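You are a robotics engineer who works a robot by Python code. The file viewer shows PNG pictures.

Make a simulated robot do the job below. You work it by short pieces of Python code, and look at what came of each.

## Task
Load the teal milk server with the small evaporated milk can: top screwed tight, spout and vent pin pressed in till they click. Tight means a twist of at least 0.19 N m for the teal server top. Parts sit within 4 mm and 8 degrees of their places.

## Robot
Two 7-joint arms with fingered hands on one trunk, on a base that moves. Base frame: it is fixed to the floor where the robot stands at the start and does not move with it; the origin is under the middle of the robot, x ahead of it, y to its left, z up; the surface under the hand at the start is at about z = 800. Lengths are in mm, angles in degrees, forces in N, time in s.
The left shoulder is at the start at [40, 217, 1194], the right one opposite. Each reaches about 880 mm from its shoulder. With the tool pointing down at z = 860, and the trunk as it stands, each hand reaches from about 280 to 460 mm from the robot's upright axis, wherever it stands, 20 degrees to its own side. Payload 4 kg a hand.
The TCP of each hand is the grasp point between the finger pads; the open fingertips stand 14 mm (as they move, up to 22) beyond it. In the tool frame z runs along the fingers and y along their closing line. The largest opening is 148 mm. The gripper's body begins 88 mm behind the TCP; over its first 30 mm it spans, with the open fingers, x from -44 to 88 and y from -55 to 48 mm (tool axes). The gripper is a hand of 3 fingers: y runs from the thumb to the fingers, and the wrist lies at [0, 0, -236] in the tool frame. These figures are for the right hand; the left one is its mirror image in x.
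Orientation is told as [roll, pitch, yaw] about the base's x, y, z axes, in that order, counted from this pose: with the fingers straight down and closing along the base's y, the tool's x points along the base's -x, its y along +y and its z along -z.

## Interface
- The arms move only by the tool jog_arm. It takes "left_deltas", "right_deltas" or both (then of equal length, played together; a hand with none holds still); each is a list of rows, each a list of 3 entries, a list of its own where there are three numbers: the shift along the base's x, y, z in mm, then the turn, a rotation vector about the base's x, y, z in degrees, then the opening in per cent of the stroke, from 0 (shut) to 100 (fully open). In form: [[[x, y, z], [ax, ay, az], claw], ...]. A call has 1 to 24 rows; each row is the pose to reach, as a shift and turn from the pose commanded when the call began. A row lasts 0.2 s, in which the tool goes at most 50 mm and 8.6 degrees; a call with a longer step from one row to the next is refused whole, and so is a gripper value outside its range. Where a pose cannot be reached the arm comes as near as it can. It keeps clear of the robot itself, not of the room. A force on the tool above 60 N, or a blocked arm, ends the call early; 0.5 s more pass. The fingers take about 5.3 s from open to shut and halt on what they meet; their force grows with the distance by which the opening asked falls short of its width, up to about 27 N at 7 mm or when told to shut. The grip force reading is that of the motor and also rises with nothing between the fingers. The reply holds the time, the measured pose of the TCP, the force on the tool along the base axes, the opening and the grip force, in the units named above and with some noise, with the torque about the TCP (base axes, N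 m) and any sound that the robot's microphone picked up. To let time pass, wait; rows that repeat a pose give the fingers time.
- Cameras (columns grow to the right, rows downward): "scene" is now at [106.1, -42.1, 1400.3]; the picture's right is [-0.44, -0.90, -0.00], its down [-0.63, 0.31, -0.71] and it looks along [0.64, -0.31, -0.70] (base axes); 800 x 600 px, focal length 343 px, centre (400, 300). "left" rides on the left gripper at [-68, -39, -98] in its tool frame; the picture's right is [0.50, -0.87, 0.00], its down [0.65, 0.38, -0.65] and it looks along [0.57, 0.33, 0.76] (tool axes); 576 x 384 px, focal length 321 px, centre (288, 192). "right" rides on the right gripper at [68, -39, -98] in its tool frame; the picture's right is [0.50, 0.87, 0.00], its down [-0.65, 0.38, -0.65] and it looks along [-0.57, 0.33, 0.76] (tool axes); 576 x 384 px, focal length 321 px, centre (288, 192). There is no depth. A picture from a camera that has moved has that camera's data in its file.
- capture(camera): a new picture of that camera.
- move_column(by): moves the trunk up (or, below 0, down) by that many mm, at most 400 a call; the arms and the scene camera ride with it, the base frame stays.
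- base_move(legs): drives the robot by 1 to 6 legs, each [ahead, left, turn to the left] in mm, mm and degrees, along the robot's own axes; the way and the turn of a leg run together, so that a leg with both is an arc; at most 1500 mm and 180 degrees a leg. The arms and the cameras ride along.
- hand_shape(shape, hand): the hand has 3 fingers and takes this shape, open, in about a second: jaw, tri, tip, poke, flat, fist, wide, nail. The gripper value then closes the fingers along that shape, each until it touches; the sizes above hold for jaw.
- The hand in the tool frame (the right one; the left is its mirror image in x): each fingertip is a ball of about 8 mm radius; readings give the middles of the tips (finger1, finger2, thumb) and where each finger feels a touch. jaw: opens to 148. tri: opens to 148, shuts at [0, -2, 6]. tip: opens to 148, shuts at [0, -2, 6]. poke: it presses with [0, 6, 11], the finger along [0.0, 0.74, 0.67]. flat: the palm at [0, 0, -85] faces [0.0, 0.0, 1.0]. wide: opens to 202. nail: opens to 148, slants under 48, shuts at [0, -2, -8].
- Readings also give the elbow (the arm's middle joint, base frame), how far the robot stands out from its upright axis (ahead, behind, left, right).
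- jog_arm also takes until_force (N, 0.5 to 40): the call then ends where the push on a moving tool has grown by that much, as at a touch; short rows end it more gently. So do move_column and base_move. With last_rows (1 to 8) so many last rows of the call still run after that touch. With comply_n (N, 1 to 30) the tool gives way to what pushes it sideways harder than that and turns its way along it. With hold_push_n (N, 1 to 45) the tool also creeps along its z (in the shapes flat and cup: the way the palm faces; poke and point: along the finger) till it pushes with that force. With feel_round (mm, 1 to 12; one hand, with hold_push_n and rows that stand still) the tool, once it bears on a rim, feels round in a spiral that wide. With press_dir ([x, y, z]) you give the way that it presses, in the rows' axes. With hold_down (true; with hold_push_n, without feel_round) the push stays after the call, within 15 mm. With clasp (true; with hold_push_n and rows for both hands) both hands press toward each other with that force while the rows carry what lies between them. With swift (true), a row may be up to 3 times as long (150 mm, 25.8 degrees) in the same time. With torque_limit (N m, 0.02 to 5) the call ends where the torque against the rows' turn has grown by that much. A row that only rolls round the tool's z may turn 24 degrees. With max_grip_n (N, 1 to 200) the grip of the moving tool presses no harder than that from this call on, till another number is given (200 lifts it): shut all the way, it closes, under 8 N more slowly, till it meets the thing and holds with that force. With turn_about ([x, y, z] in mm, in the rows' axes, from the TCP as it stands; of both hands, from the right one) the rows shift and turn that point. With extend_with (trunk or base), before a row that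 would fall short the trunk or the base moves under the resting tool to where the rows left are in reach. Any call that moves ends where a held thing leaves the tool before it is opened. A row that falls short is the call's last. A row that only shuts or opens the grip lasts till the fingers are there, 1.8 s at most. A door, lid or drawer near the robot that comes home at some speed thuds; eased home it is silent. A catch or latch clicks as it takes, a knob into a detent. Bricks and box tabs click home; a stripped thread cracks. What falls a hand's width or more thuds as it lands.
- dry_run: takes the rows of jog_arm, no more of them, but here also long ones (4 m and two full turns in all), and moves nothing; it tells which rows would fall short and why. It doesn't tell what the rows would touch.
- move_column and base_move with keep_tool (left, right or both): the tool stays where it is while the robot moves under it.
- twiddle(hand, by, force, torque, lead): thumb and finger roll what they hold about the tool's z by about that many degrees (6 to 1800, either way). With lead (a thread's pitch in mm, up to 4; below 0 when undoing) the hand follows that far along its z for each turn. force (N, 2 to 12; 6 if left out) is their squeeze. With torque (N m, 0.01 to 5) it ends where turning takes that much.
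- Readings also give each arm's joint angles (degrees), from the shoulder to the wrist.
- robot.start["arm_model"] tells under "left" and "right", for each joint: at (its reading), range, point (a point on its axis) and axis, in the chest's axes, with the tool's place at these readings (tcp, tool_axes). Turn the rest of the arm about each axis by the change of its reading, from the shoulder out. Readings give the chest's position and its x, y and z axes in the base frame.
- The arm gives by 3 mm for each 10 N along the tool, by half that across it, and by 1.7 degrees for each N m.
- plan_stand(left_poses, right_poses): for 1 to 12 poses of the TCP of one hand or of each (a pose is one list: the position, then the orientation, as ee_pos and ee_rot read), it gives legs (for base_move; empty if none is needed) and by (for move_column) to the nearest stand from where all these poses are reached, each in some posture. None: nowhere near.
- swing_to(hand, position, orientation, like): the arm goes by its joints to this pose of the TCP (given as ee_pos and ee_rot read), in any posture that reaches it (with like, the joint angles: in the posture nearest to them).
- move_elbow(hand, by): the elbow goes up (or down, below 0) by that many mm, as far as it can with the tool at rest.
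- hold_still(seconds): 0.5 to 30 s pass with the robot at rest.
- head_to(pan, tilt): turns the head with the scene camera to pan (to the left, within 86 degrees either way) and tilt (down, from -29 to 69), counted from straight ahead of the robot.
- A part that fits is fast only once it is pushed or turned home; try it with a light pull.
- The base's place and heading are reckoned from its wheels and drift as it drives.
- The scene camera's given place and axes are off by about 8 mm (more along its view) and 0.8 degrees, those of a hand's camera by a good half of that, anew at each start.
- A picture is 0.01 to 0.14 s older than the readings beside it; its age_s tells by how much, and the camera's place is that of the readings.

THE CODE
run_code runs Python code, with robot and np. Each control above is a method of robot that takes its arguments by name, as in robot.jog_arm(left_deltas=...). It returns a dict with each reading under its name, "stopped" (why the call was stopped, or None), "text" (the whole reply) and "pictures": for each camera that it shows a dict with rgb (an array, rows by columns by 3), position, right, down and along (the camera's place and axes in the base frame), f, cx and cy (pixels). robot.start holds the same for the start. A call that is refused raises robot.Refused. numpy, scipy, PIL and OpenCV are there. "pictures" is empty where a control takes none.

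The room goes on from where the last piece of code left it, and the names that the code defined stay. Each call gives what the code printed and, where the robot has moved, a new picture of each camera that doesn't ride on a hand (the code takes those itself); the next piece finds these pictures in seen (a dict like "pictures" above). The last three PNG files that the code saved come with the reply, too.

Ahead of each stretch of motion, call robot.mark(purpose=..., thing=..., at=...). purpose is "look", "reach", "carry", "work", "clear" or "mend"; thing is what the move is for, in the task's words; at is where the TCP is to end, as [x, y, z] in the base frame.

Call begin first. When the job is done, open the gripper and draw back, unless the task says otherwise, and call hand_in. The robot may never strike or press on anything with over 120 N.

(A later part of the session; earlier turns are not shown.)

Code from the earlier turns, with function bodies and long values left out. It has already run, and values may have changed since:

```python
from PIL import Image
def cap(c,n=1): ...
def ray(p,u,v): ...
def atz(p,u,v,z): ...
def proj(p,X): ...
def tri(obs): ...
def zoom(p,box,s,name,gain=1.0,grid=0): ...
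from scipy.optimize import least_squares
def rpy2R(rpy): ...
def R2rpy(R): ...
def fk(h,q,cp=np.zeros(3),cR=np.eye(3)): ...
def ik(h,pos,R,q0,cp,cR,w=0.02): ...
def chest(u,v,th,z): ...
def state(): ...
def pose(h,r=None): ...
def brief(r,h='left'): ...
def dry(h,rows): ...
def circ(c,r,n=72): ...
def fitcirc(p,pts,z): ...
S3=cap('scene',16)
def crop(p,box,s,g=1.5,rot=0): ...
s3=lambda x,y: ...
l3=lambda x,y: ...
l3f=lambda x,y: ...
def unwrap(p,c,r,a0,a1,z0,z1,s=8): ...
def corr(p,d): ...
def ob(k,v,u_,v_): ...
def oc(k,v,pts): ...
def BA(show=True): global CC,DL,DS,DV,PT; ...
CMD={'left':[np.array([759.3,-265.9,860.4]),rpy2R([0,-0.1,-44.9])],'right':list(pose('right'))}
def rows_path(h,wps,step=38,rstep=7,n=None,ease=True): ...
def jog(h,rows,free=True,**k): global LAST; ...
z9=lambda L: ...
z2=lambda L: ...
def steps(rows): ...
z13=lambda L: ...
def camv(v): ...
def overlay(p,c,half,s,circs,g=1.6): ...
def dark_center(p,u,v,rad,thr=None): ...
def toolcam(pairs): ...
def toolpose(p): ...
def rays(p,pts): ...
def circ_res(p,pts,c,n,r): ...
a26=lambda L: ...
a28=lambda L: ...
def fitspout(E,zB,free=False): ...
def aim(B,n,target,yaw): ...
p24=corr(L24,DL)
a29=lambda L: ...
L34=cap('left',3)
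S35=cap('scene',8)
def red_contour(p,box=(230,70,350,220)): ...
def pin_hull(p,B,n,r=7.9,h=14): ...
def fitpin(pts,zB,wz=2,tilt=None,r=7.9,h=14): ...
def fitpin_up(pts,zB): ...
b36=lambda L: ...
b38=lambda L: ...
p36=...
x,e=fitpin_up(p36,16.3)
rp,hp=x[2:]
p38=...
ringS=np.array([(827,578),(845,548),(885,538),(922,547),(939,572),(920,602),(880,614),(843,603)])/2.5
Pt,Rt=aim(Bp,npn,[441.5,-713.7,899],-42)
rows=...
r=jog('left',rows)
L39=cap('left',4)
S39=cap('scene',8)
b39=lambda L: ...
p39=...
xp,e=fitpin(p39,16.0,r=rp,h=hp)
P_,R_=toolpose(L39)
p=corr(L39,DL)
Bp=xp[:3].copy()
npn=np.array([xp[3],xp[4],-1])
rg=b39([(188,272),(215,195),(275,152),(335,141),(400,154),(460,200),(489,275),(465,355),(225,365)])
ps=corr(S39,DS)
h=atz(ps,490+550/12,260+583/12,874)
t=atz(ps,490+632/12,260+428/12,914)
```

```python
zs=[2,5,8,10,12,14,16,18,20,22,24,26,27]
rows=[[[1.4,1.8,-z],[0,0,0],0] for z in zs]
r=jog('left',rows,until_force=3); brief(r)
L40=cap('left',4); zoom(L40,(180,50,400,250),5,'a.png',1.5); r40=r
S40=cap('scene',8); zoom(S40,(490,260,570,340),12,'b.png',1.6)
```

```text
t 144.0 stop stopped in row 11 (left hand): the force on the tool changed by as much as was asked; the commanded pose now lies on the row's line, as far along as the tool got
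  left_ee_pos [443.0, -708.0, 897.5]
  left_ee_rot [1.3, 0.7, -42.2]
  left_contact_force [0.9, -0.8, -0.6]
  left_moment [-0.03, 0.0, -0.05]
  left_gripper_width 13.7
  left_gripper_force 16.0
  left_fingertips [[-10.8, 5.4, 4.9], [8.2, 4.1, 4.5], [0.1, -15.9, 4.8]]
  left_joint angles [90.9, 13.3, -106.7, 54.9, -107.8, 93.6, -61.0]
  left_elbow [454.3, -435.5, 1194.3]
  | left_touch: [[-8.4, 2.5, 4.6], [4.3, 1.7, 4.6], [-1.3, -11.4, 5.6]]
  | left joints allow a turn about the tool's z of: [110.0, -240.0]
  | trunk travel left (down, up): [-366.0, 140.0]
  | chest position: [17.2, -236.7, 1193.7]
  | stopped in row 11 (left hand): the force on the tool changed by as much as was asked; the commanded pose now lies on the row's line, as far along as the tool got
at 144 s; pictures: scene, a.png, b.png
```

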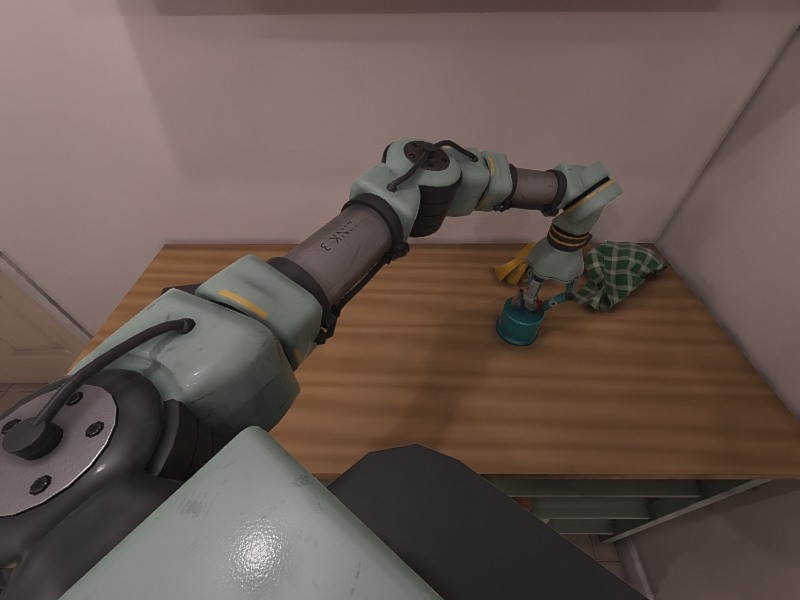

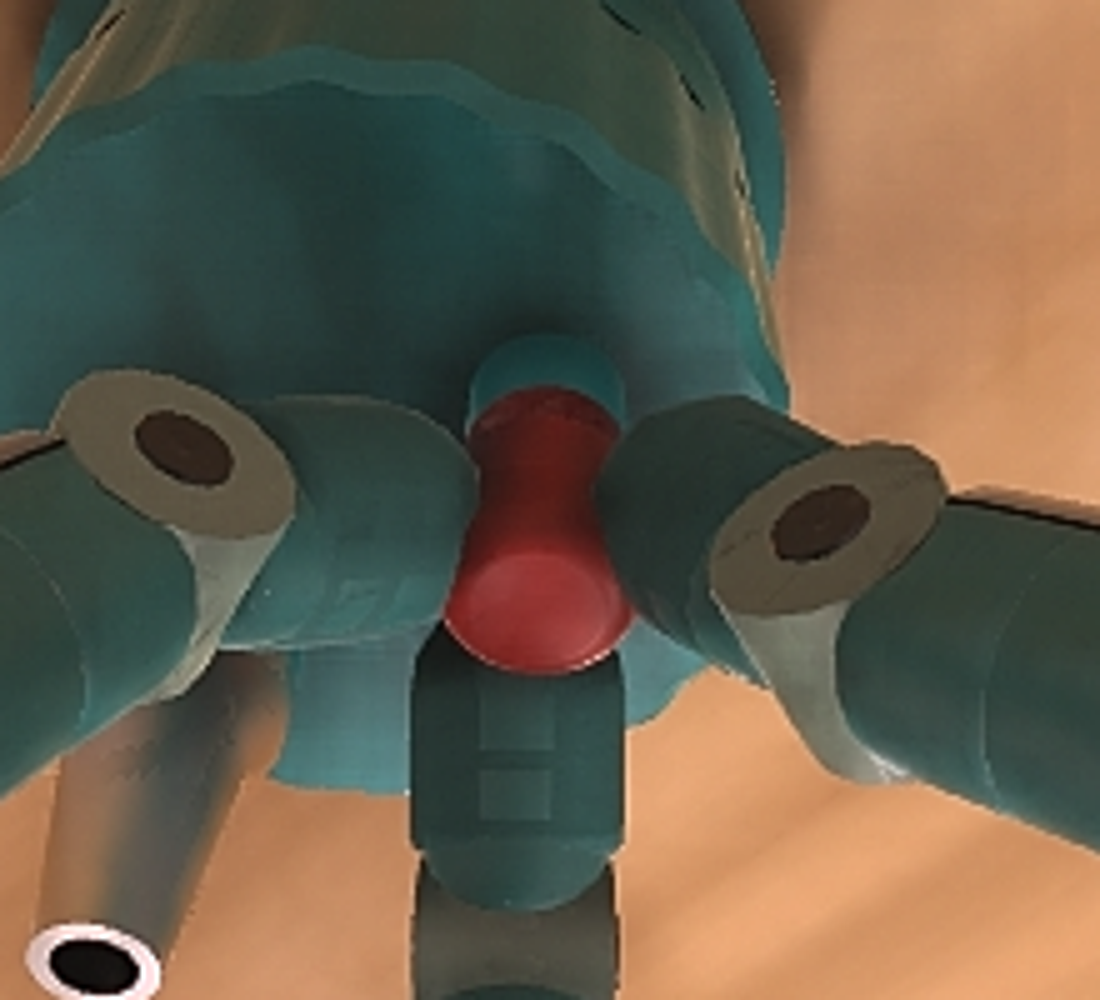

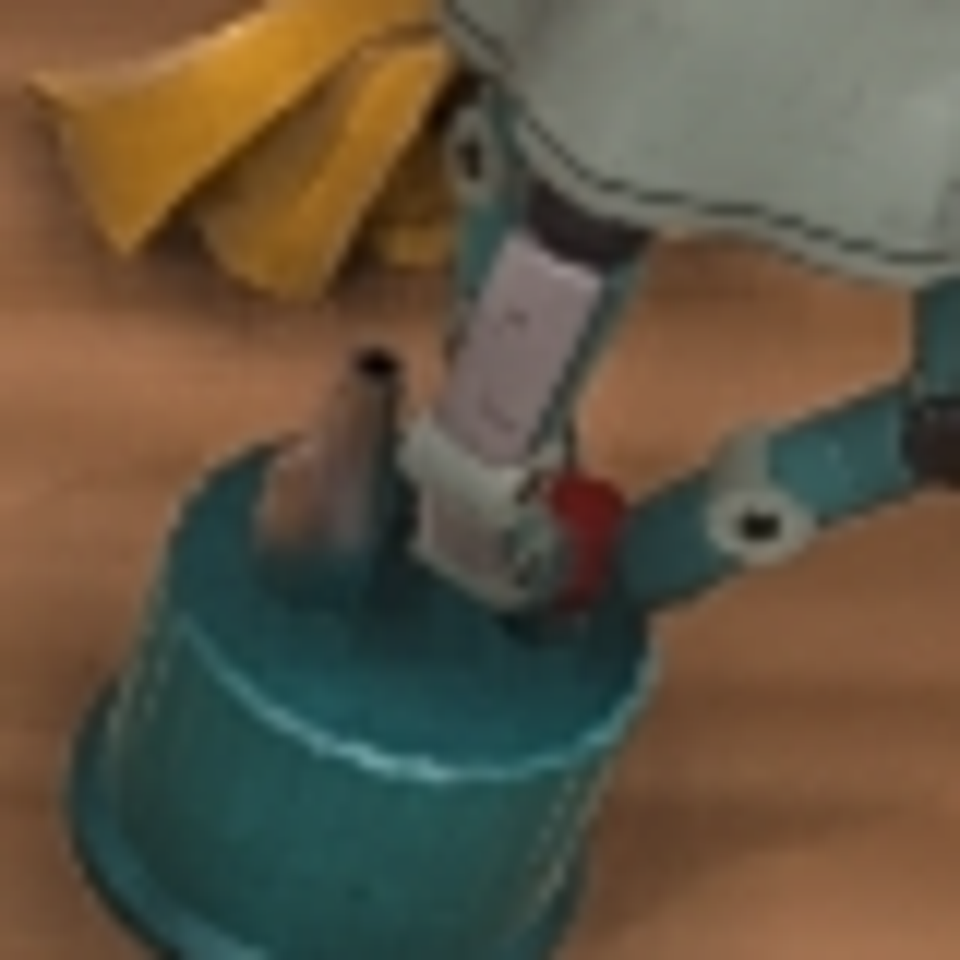

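```python
crop(L40,(252,105,322,195),12,2.6).save('c.png')
P_,R_=toolpose(L40);print(P_,R2rpy(R_));p=corr(L40,DL)
print('B',P_+R_@Bp)
rg=a29([(470,432),(500,400),(545,386),(590,397),(620,430)])
for z in [872,873,874,875]:
    X=np.array([atz(p,u,v,z) for u,v in rg])[:,:2]
    print(z,least_squares(lambda c:np.linalg.norm(X-c,axis=1)-7.25,[442,-712]).x)
print(atz(p,180+95/5,50+966/5,914),atz(corr(L39,DL),180+124/5,50+809/5,913))
```

```text
[ 443.75 -709.01  896.15] [  1.15   0.67 -42.22]
B [ 442.21 -712.79  880.05]
872 [ 441.77 -711.32]
873 [ 441.93 -711.86]
874 [ 442.08 -712.4 ]
875 [ 442.24 -712.94]
[ 468.1  -682.78  914.  ] [ 468.44 -682.11  913.  ]
at 144 s; pictures: c.png
```

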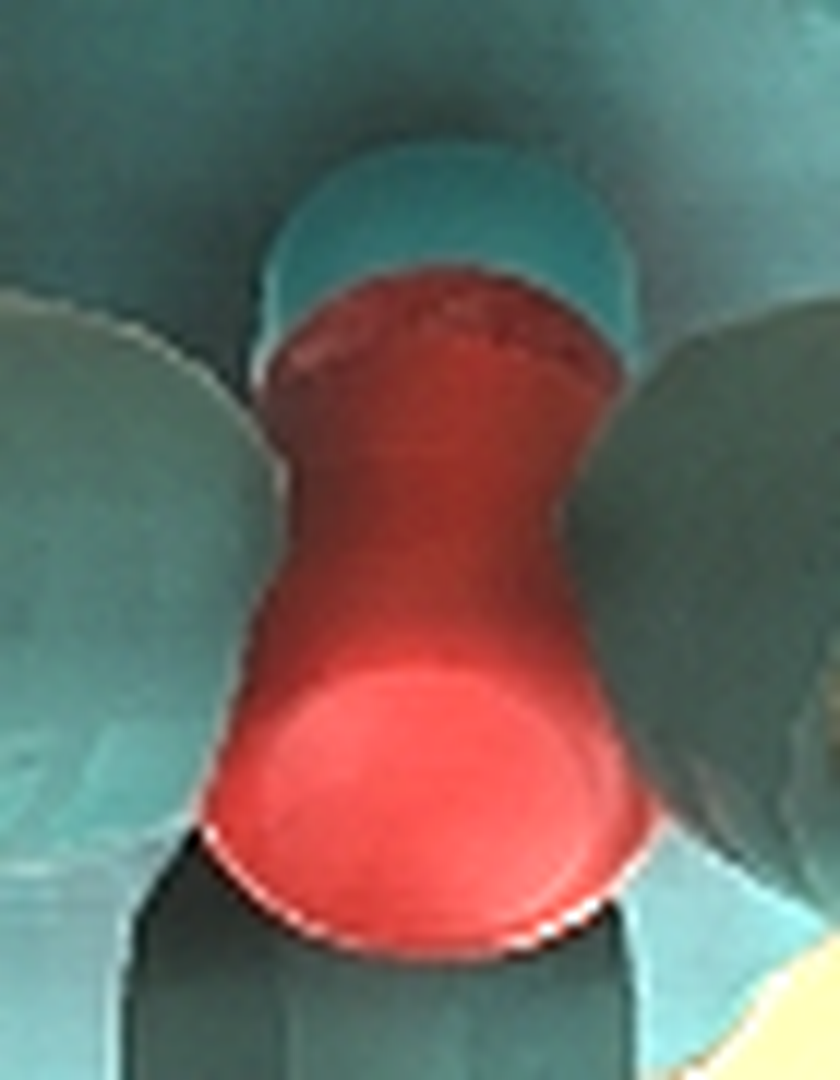

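```python
rows=[[[-0.35,1.15,z],[0,0,0],0] for z in [0.5,0,-1,-2,-3.2,-4.5,-6,-7.5,-9]]
r=jog('left',rows,until_force=3); brief(r)
L41=cap('left',4); crop(L41,(252,105,322,195),12,2.6).save('c.png'); r41=r
S41=cap('scene',8); zoom(S41,(490,260,570,340),12,'b.png',1.6)
```

```text
t 145.7 stop stopped in row 6 (left hand): the force on the tool changed by as much as was asked; the commanded pose now lies on the row's line, as far along as the tool got
  left_ee_pos [442.9, -707.4, 896.8]
  left_ee_rot [1.2, 0.7, -42.3]
  left_contact_force [1.0, -0.7, 0.7]
  left_moment [-0.06, 0.0, 0.01]
  left_gripper_width 13.6
  left_gripper_force 17.2
  left_fingertips [[-10.8, 5.4, 4.9], [8.2, 4.1, 4.5], [0.1, -15.9, 4.8]]
  left_joint angles [91.0, 13.4, -106.7, 55.4, -107.9, 93.5, -60.6]
  left_elbow [456.3, -435.8, 1192.5]
  | left_touch: [[-8.3, 1.4, 5.1], [3.4, 1.1, 4.2], [-0.6, -11.0, 5.5]]
  | left joints allow a turn about the tool's z of: [110.0, -240.0]
  | trunk travel left (down, up): [-366.0, 140.0]
  | chest position: [17.2, -236.7, 1193.7]
  | stopped in row 6 (left hand): the force on the tool changed by as much as was asked; the commanded pose now lies on the row's line, as far along as the tool got
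at 146 s; pictures: scene, c.png, b.png
```

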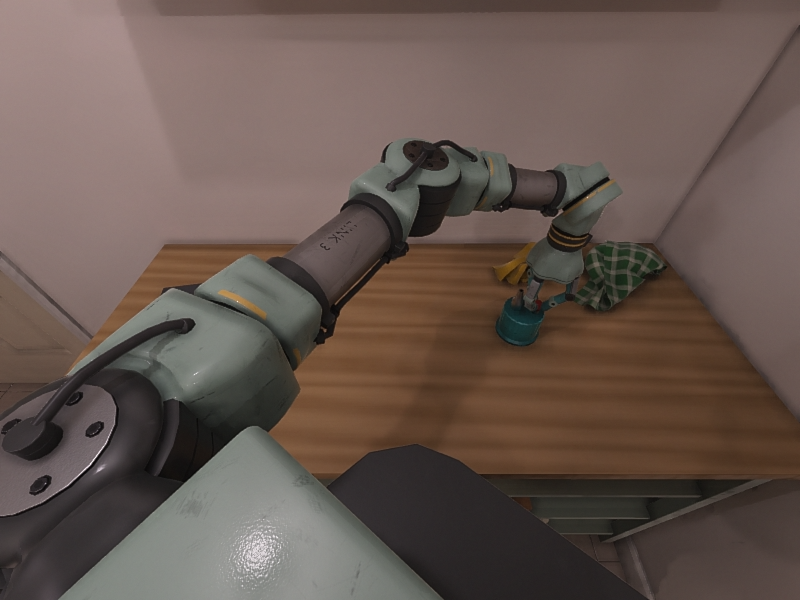

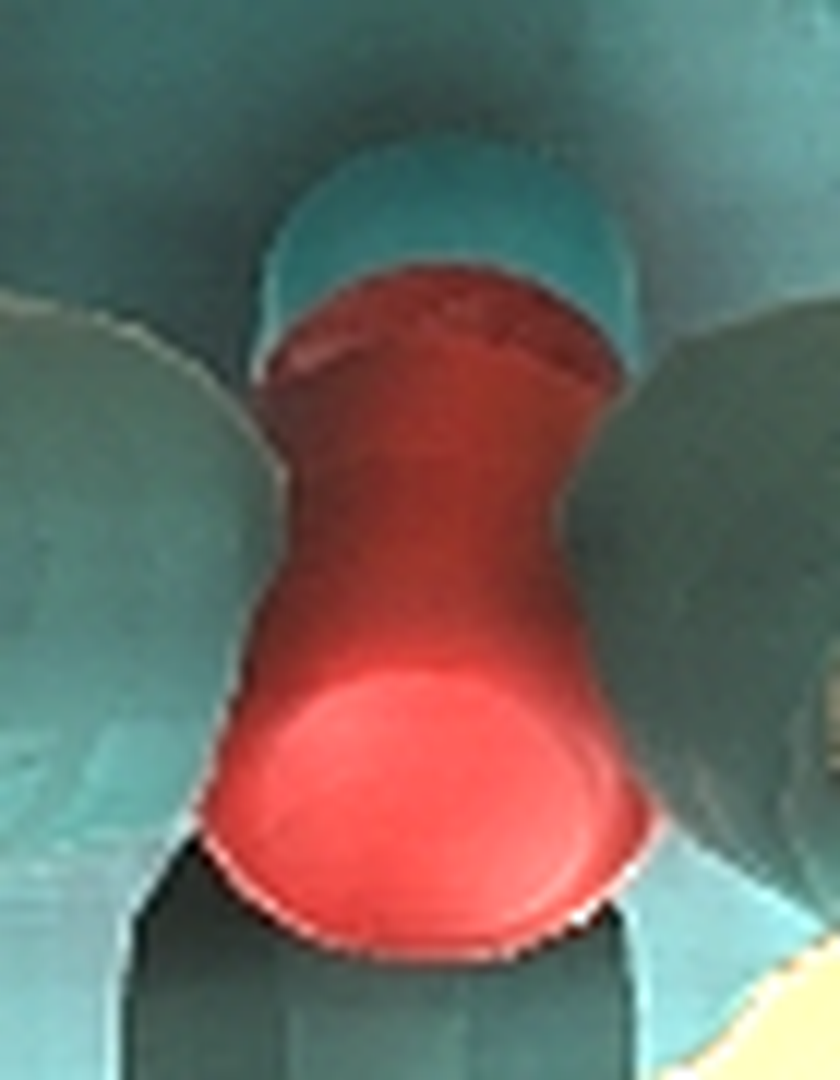

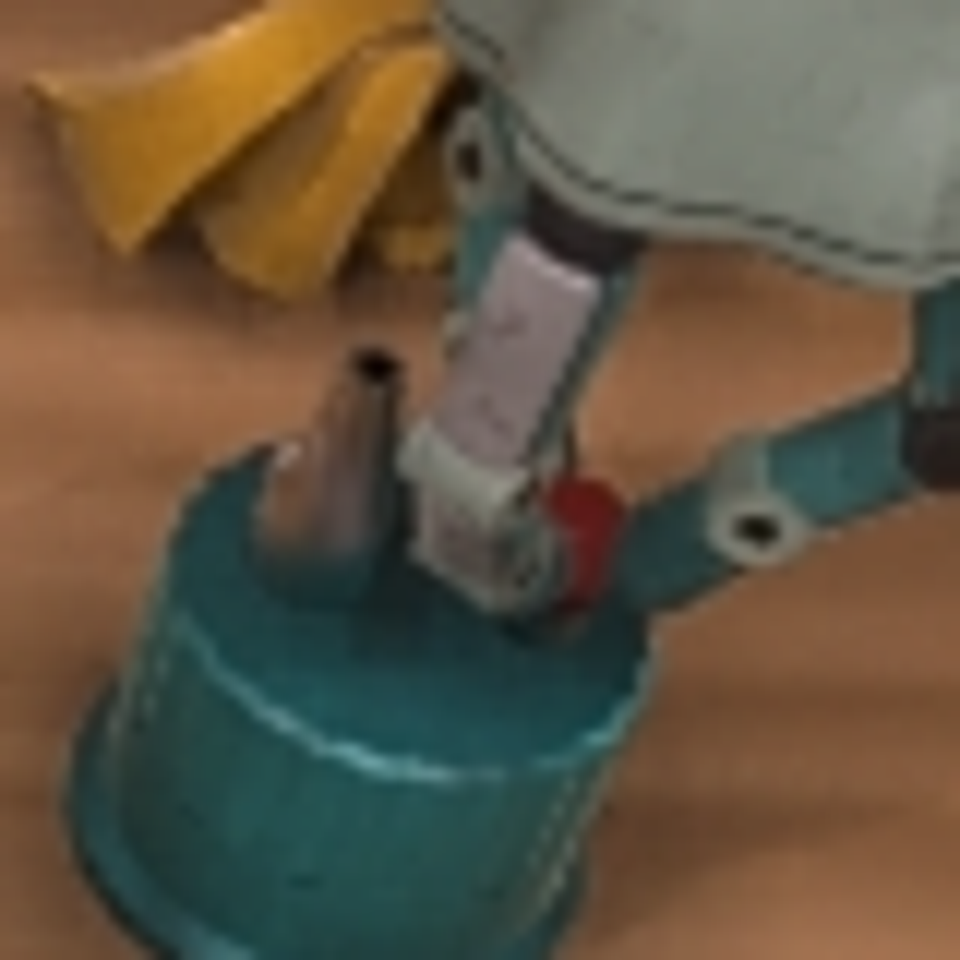

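```python
robot.mark(purpose='work',thing='vent pin',at=[443.5,-708.5,889])
rows=[[[0,0,0],[0,0,0],0] for i in range(4)]
r=jog('left',rows,hold_push_n=14,feel_round=2,press_dir=[0,0,-1],max_grip_n=25); brief(r)
L42=cap('left',4); crop(L42,(252,105,322,195),12,2.6).save('c.png'); r42=r
S42=cap('scene',8); zoom(S42,(490,260,570,340),12,'b.png',1.6)
```

```text
t 163.0 stop None
  left_ee_pos [445.2, -706.9, 892.7]
  left_ee_rot [1.2, 0.4, -42.0]
  left_contact_force [0.5, -0.6, 7.6]
  left_moment [-0.02, -0.04, 0.01]
  left_gripper_width 15.2
  left_gripper_force 24.9
  left_fingertips [[-10.8, 5.4, 4.9], [8.2, 4.1, 4.5], [0.1, -15.9, 4.8]]
  left_joint angles [90.7, 13.3, -107.1, 54.9, -107.6, 92.8, -60.5]
  left_elbow [457.1, -437.2, 1188.5]
  | left_mean force: [-0.03, -0.02, 5.76]
  | left_touch: [[-7.1, 2.2, 4.8], [5.1, 1.3, 4.8], [-0.7, -10.6, 4.8]]
  | right_mean force: [0.03, 0.08, 0.01]
  | left joints allow a turn about the tool's z of: [110.0, -240.0]
  | the left tool went since the first touch: [1.7, 0.0, -2.3]
  | trunk travel left (down, up): [-366.0, 140.0]
  | chest position: [16.6, -235.7, 1195.5]
at 163 s; pictures: scene, c.png, b.png
```

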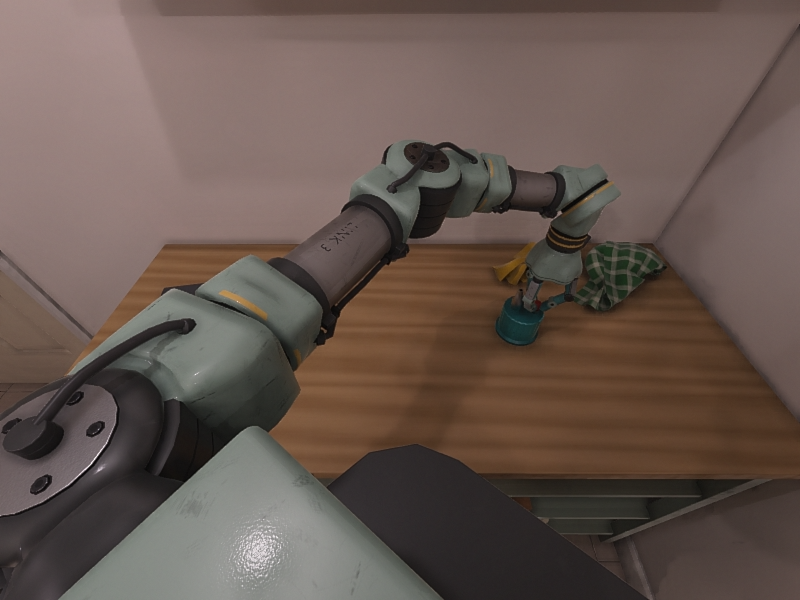

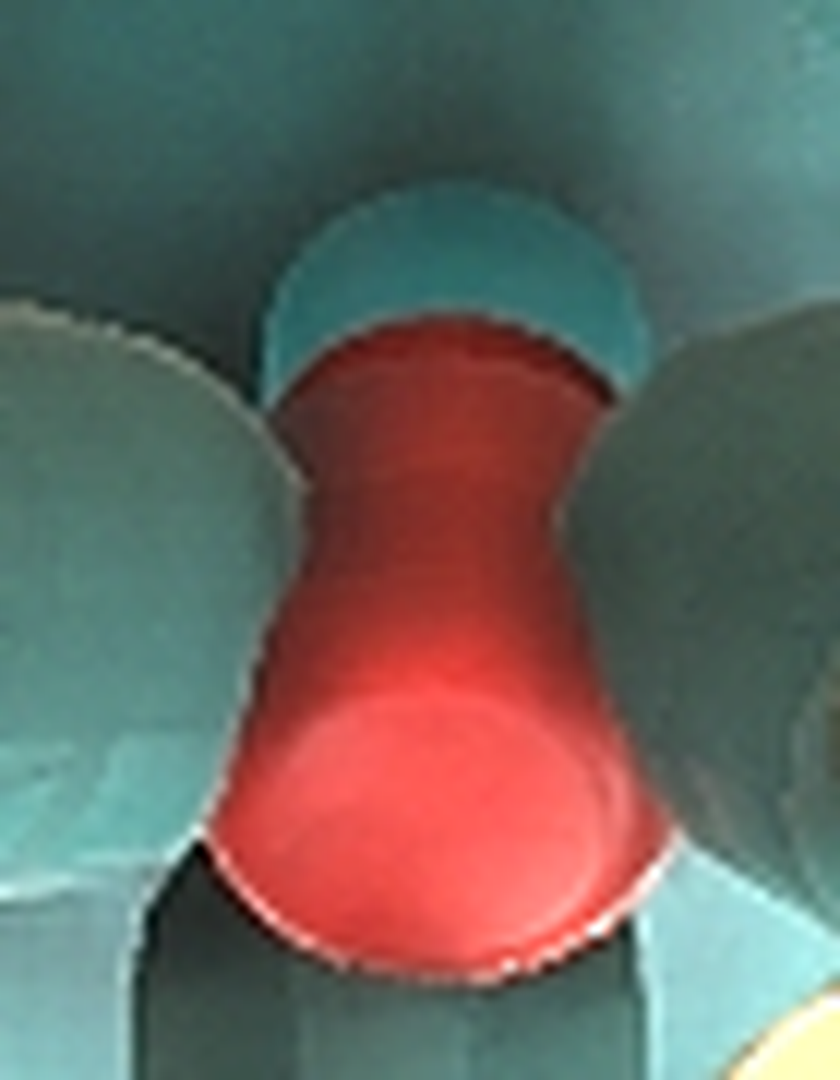

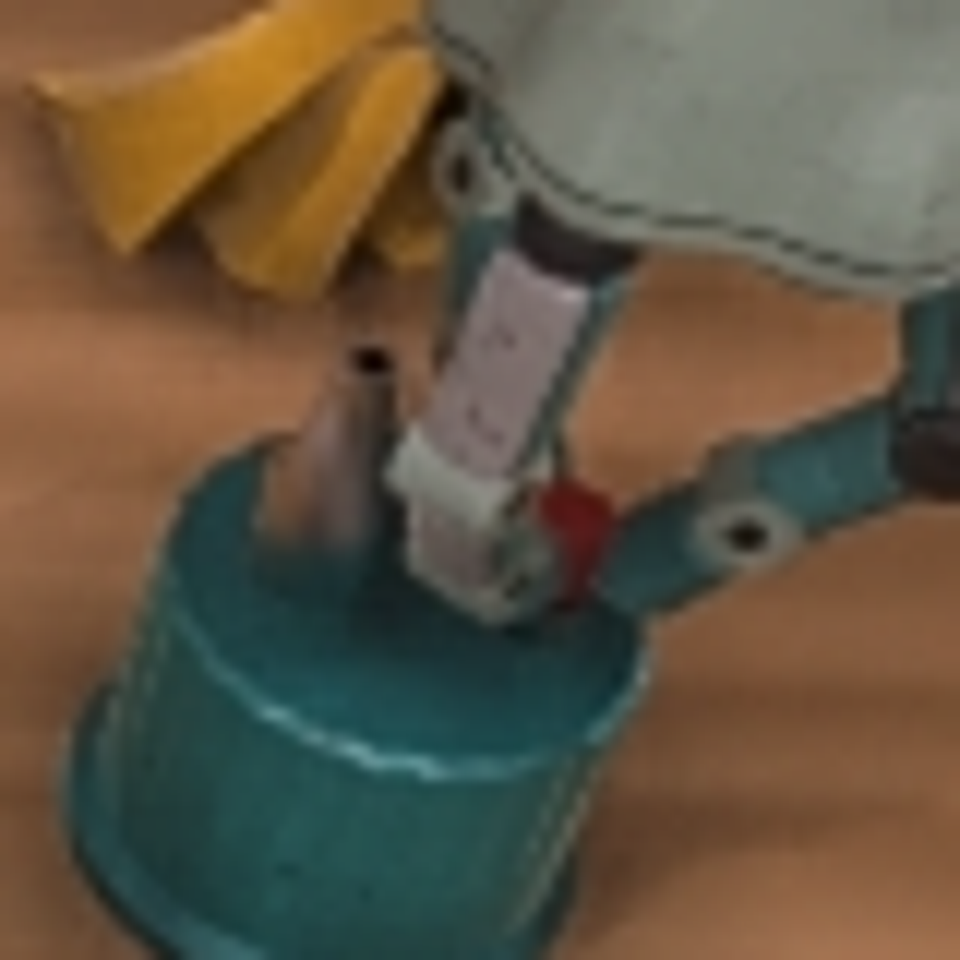

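```python
rows=[[[0.3,0,0],[0,0,0],0] for i in range(6)]
r=jog('left',rows,hold_push_n=20,press_dir=[0,0,-1]); brief(r)
L43=cap('left',4); crop(L43,(252,105,322,195),12,2.6).save('c.png'); r43=r
S43=cap('scene',8); zoom(S43,(490,260,570,340),12,'b.png',1.6)
```

```text
t 164.6 stop None
  left_ee_pos [445.0, -708.4, 888.6]
  left_ee_rot [1.0, 0.3, -41.9]
  left_contact_force [-0.7, 0.9, 17.4]
  left_moment [-0.06, 0.02, -0.05]
  left_gripper_width 14.9
  left_gripper_force 25.2
  left_fingertips [[-10.4, 6.1, 6.2], [6.5, 3.6, 5.6], [-0.4, -15.7, 4.4]]
  left_joint angles [90.0, 13.0, -107.0, 53.8, -107.6, 92.2, -60.8]
  left_elbow [455.2, -436.4, 1185.5]
  | left_mean force: [0.17, 1.36, 15.02]
  | left_touch: [[-7.1, 0.9, 5.7], [4.2, 0.9, 4.6], [-0.4, -11.0, 4.9]]
  | right_mean force: [-0.12, 0.12, 0.15]
  | left joints allow a turn about the tool's z of: [110.0, -240.0]
  | trunk travel left (down, up): [-366.0, 140.0]
  | chest position: [15.4, -233.6, 1195.2]
  | heard: snap
at 165 s; pictures: scene, c.png, b.png
```

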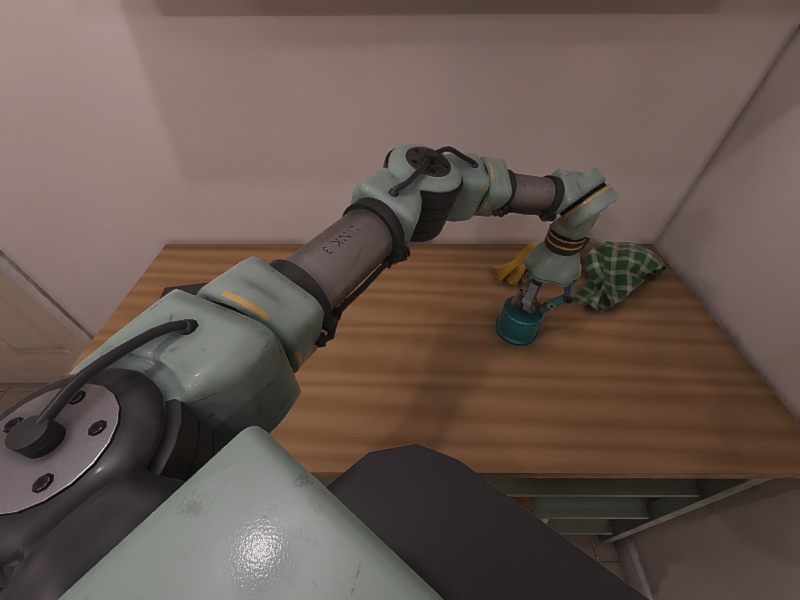

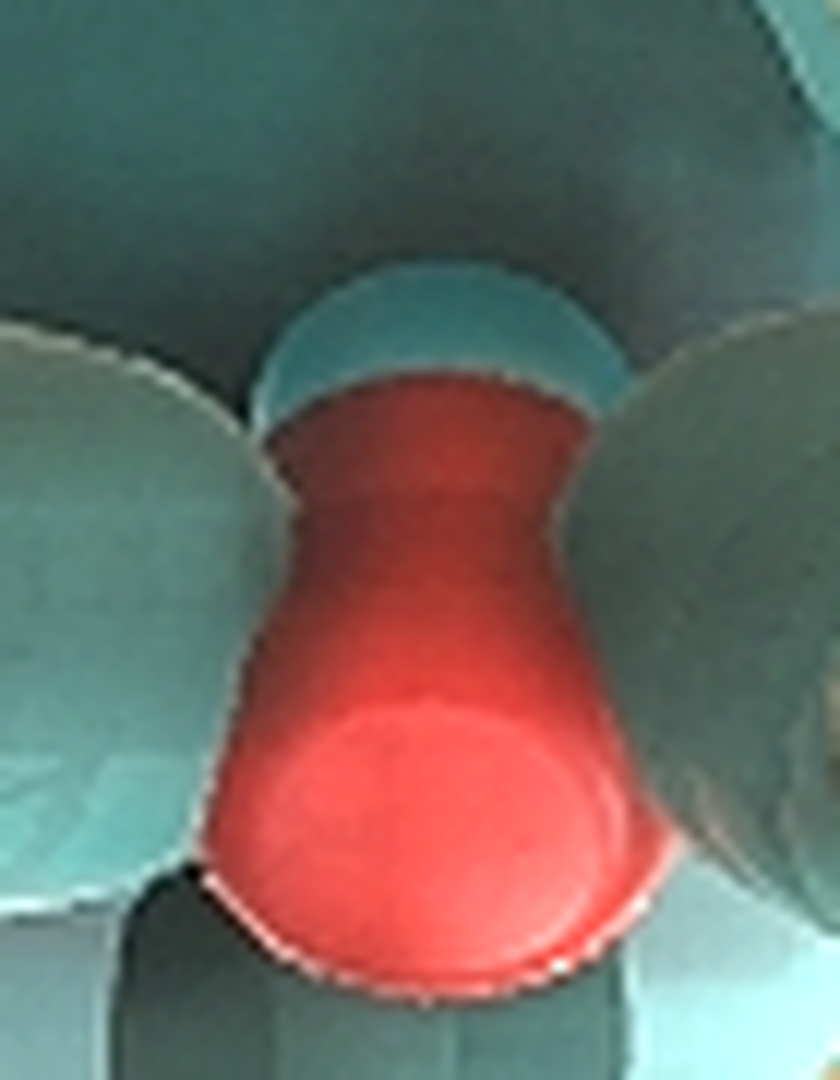

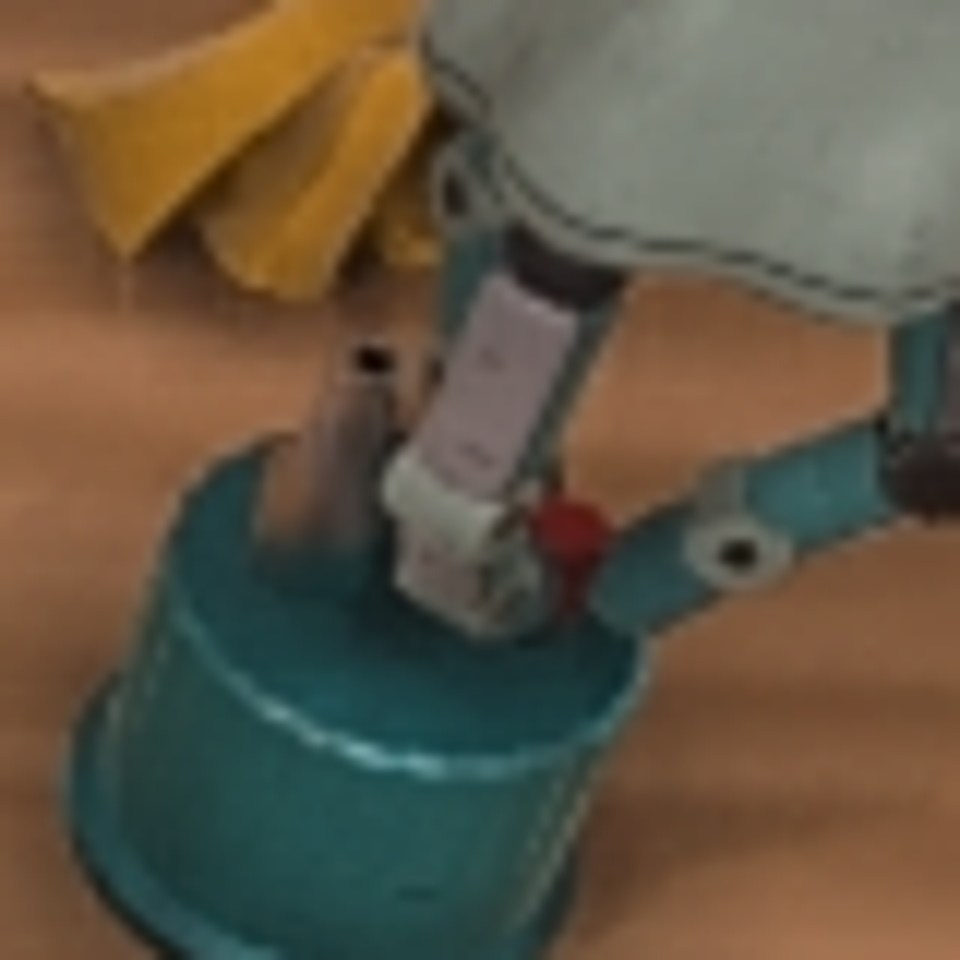

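```python
r=jog('left',[[[0,0,z],[0,0,0],0] for z in [4,8,10.5,12,12.8]],free=False); brief(r)
L44=cap('left',4); crop(L44,(252,105,322,195),12,2.6).save('c.png'); r44=r
```

```text
t 166.2 stop None
  left_ee_pos [444.5, -706.9, 891.1]
  left_ee_rot [1.4, 0.6, -42.1]
  left_contact_force [0.2, 0.6, -2.7]
  left_moment [-0.03, 0.02, -0.03]
  left_gripper_width 13.9
  left_gripper_force 21.4
  left_fingertips [[-10.4, 6.1, 6.2], [6.5, 3.6, 5.6], [-0.2, -16.1, 4.5]]
  left_joint angles [90.5, 13.2, -107.2, 54.8, -107.5, 92.7, -60.5]
  left_elbow [454.9, -434.5, 1191.3]
  | left_touch: [[-7.5, 1.9, 4.7], [4.5, 0.7, 5.4], [-0.9, -11.1, 4.9]]
  | left joints allow a turn about the tool's z of: [110.0, -240.0]
  | trunk travel left (down, up): [-366.0, 140.0]
  | chest position: [17.2, -236.8, 1194.4]
at 166 s; pictures: scene, c.png
```

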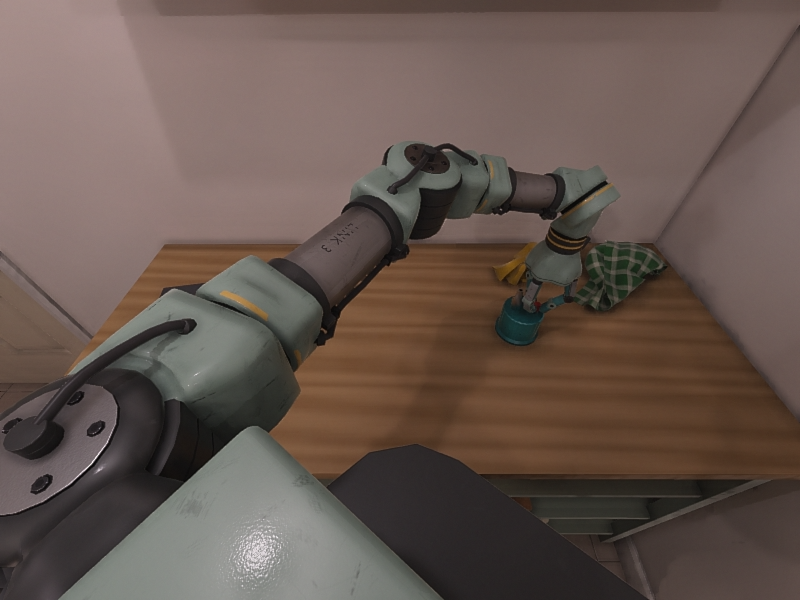

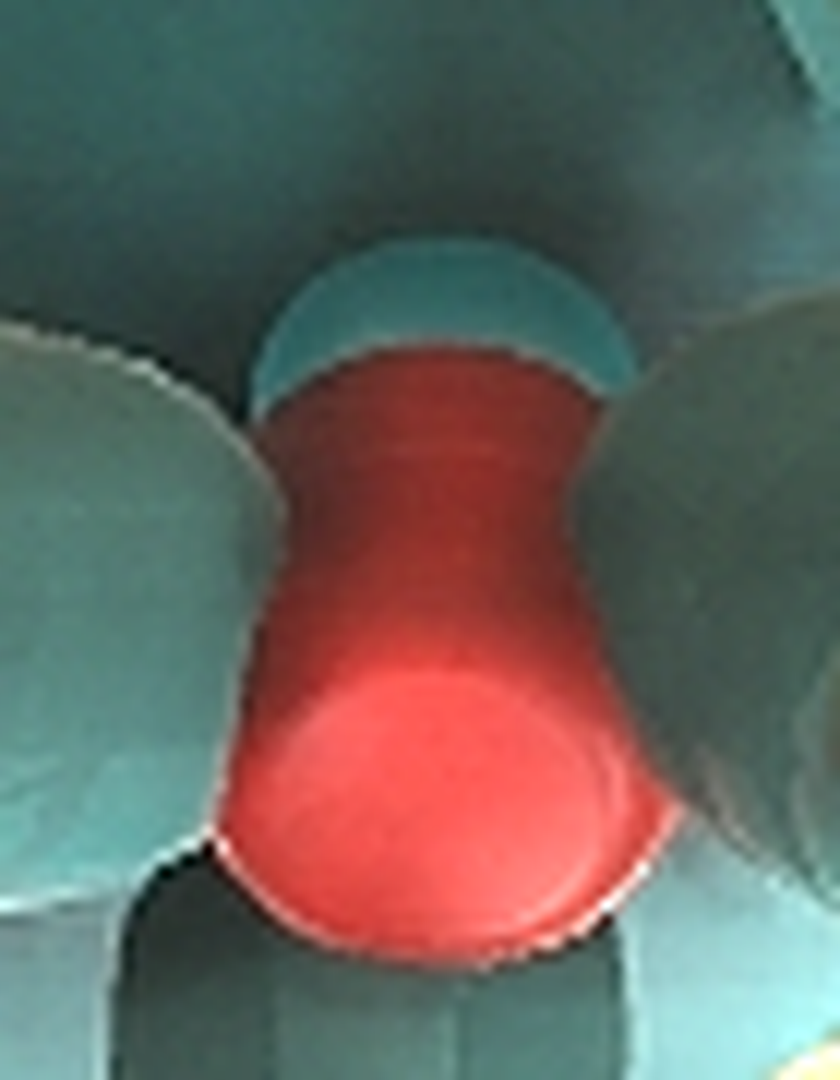

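```python
robot.mark(purpose='clear',thing='vent pin',at=[400,-620,1040])
d0=[0,0,-1.8]
r=jog('left',[[d0,[0,0,0],0],[d0,[0,0,0],26]]); CMD['left']=list(pose('left')); print(r.get('heard'))
L45=cap('left',3); zoom(L45,(0,0,576,384),2.5,'c.png',1.5)
P0=CMD['left'][0]
rows=rows_path('left',[(P0+[0,0,58],[0.5,0.2,-42],40,3.5),([400,-620,1040],[0,0,-42],75,6)],step=30);print(steps(rows))
r=jog('left',rows); brief(r)
S46=cap('scene',10); zoom(S46,(480,275,560,355),12,'b.png',1.6)
W=Image.new('RGB',(1400,500));W.paste(crop(S3,(120,230,680,380),2.5,1.5).crop((0,20,1400,350)).resize((1400,250)),(0,0));W.paste(crop(S35,(120,230,680,380),2.5,1.5).crop((0,20,1400,350)).resize((1400,250)),(0,250));W.save('a.png')
```

```text
None
(11, np.float64(27.526185714697196), np.float64(0.2767670496033672))
t 170.4 stop None
  left_ee_pos [400.2, -619.9, 1041.2]
  left_ee_rot [0.2, 0.1, -42.0]
  left_contact_force [0.0, -0.1, -0.1]
  left_moment [-0.01, 0.02, -0.03]
  left_gripper_width 109.1
  left_gripper_force 0.0
  left_fingertips [[-54.4, 31.1, 5.8], [55.4, 31.8, 6.1], [0.3, -63.1, 6.0]]
  left_joint angles [108.3, 26.9, -104.0, 89.8, -105.6, 102.4, -44.9]
  left_elbow [507.4, -357.2, 1293.3]
  | left joints allow a turn about the tool's z of: [120.0, -250.0]
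  | trunk travel left (down, up): [-366.0, 140.0]
  | chest position: [17.0, -235.8, 1194.4]
at 170 s; pictures: scene, c.png, b.png, a.png
```

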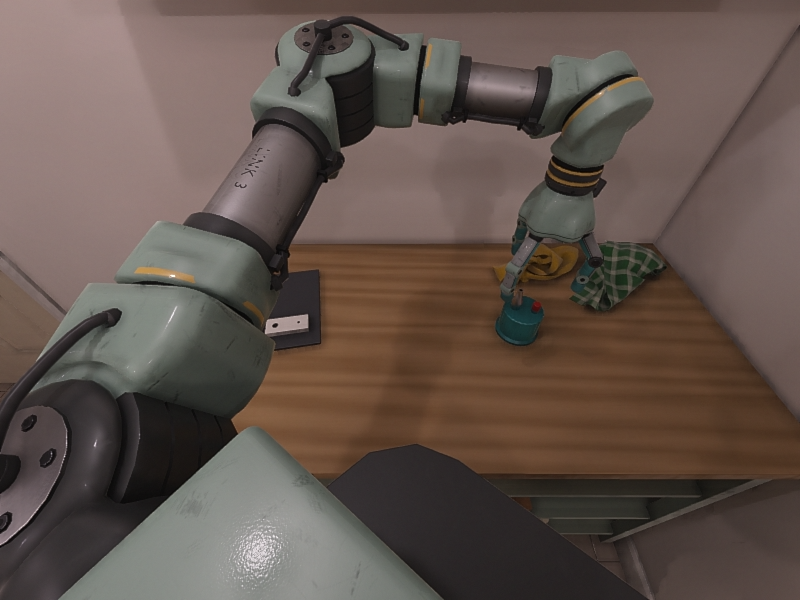

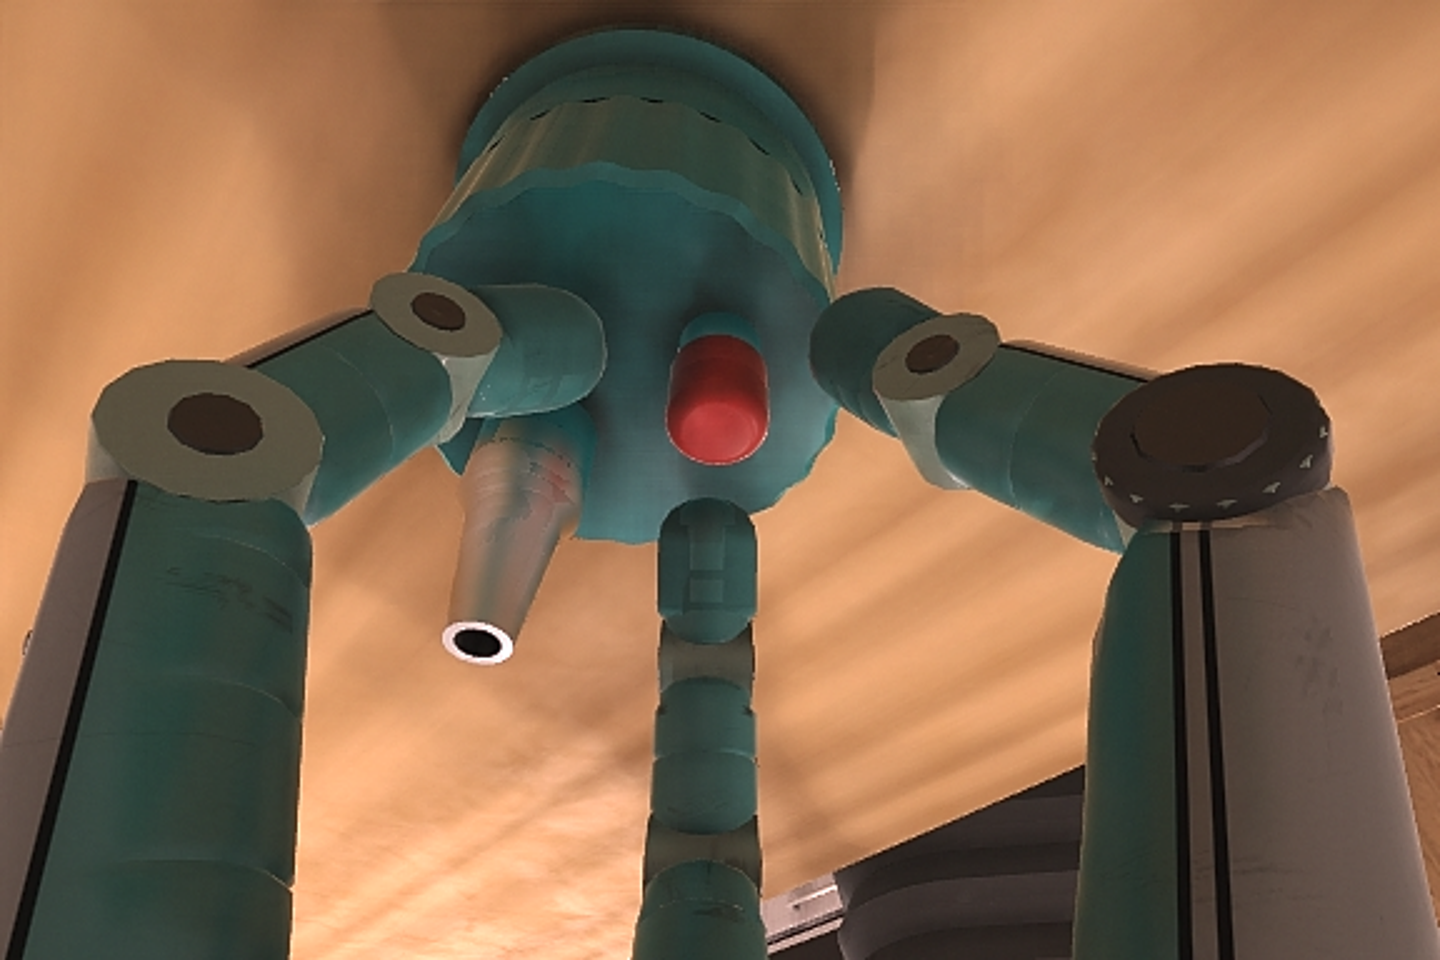

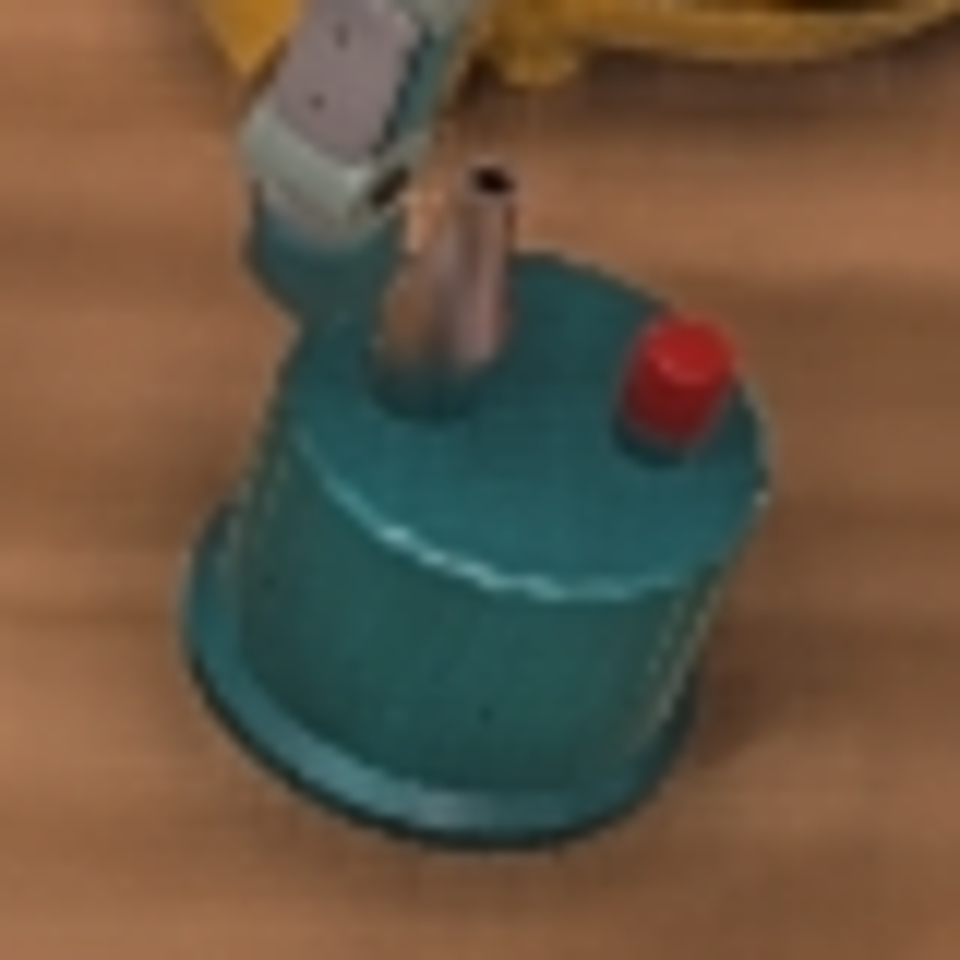

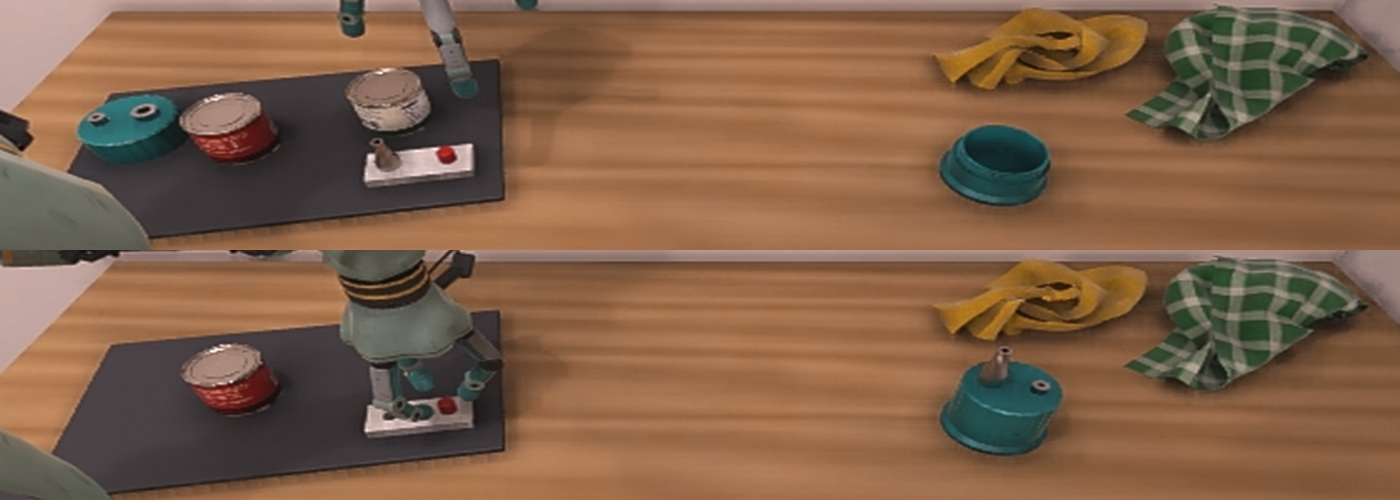

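Request:
hand_in()

```text
Handed in.
```

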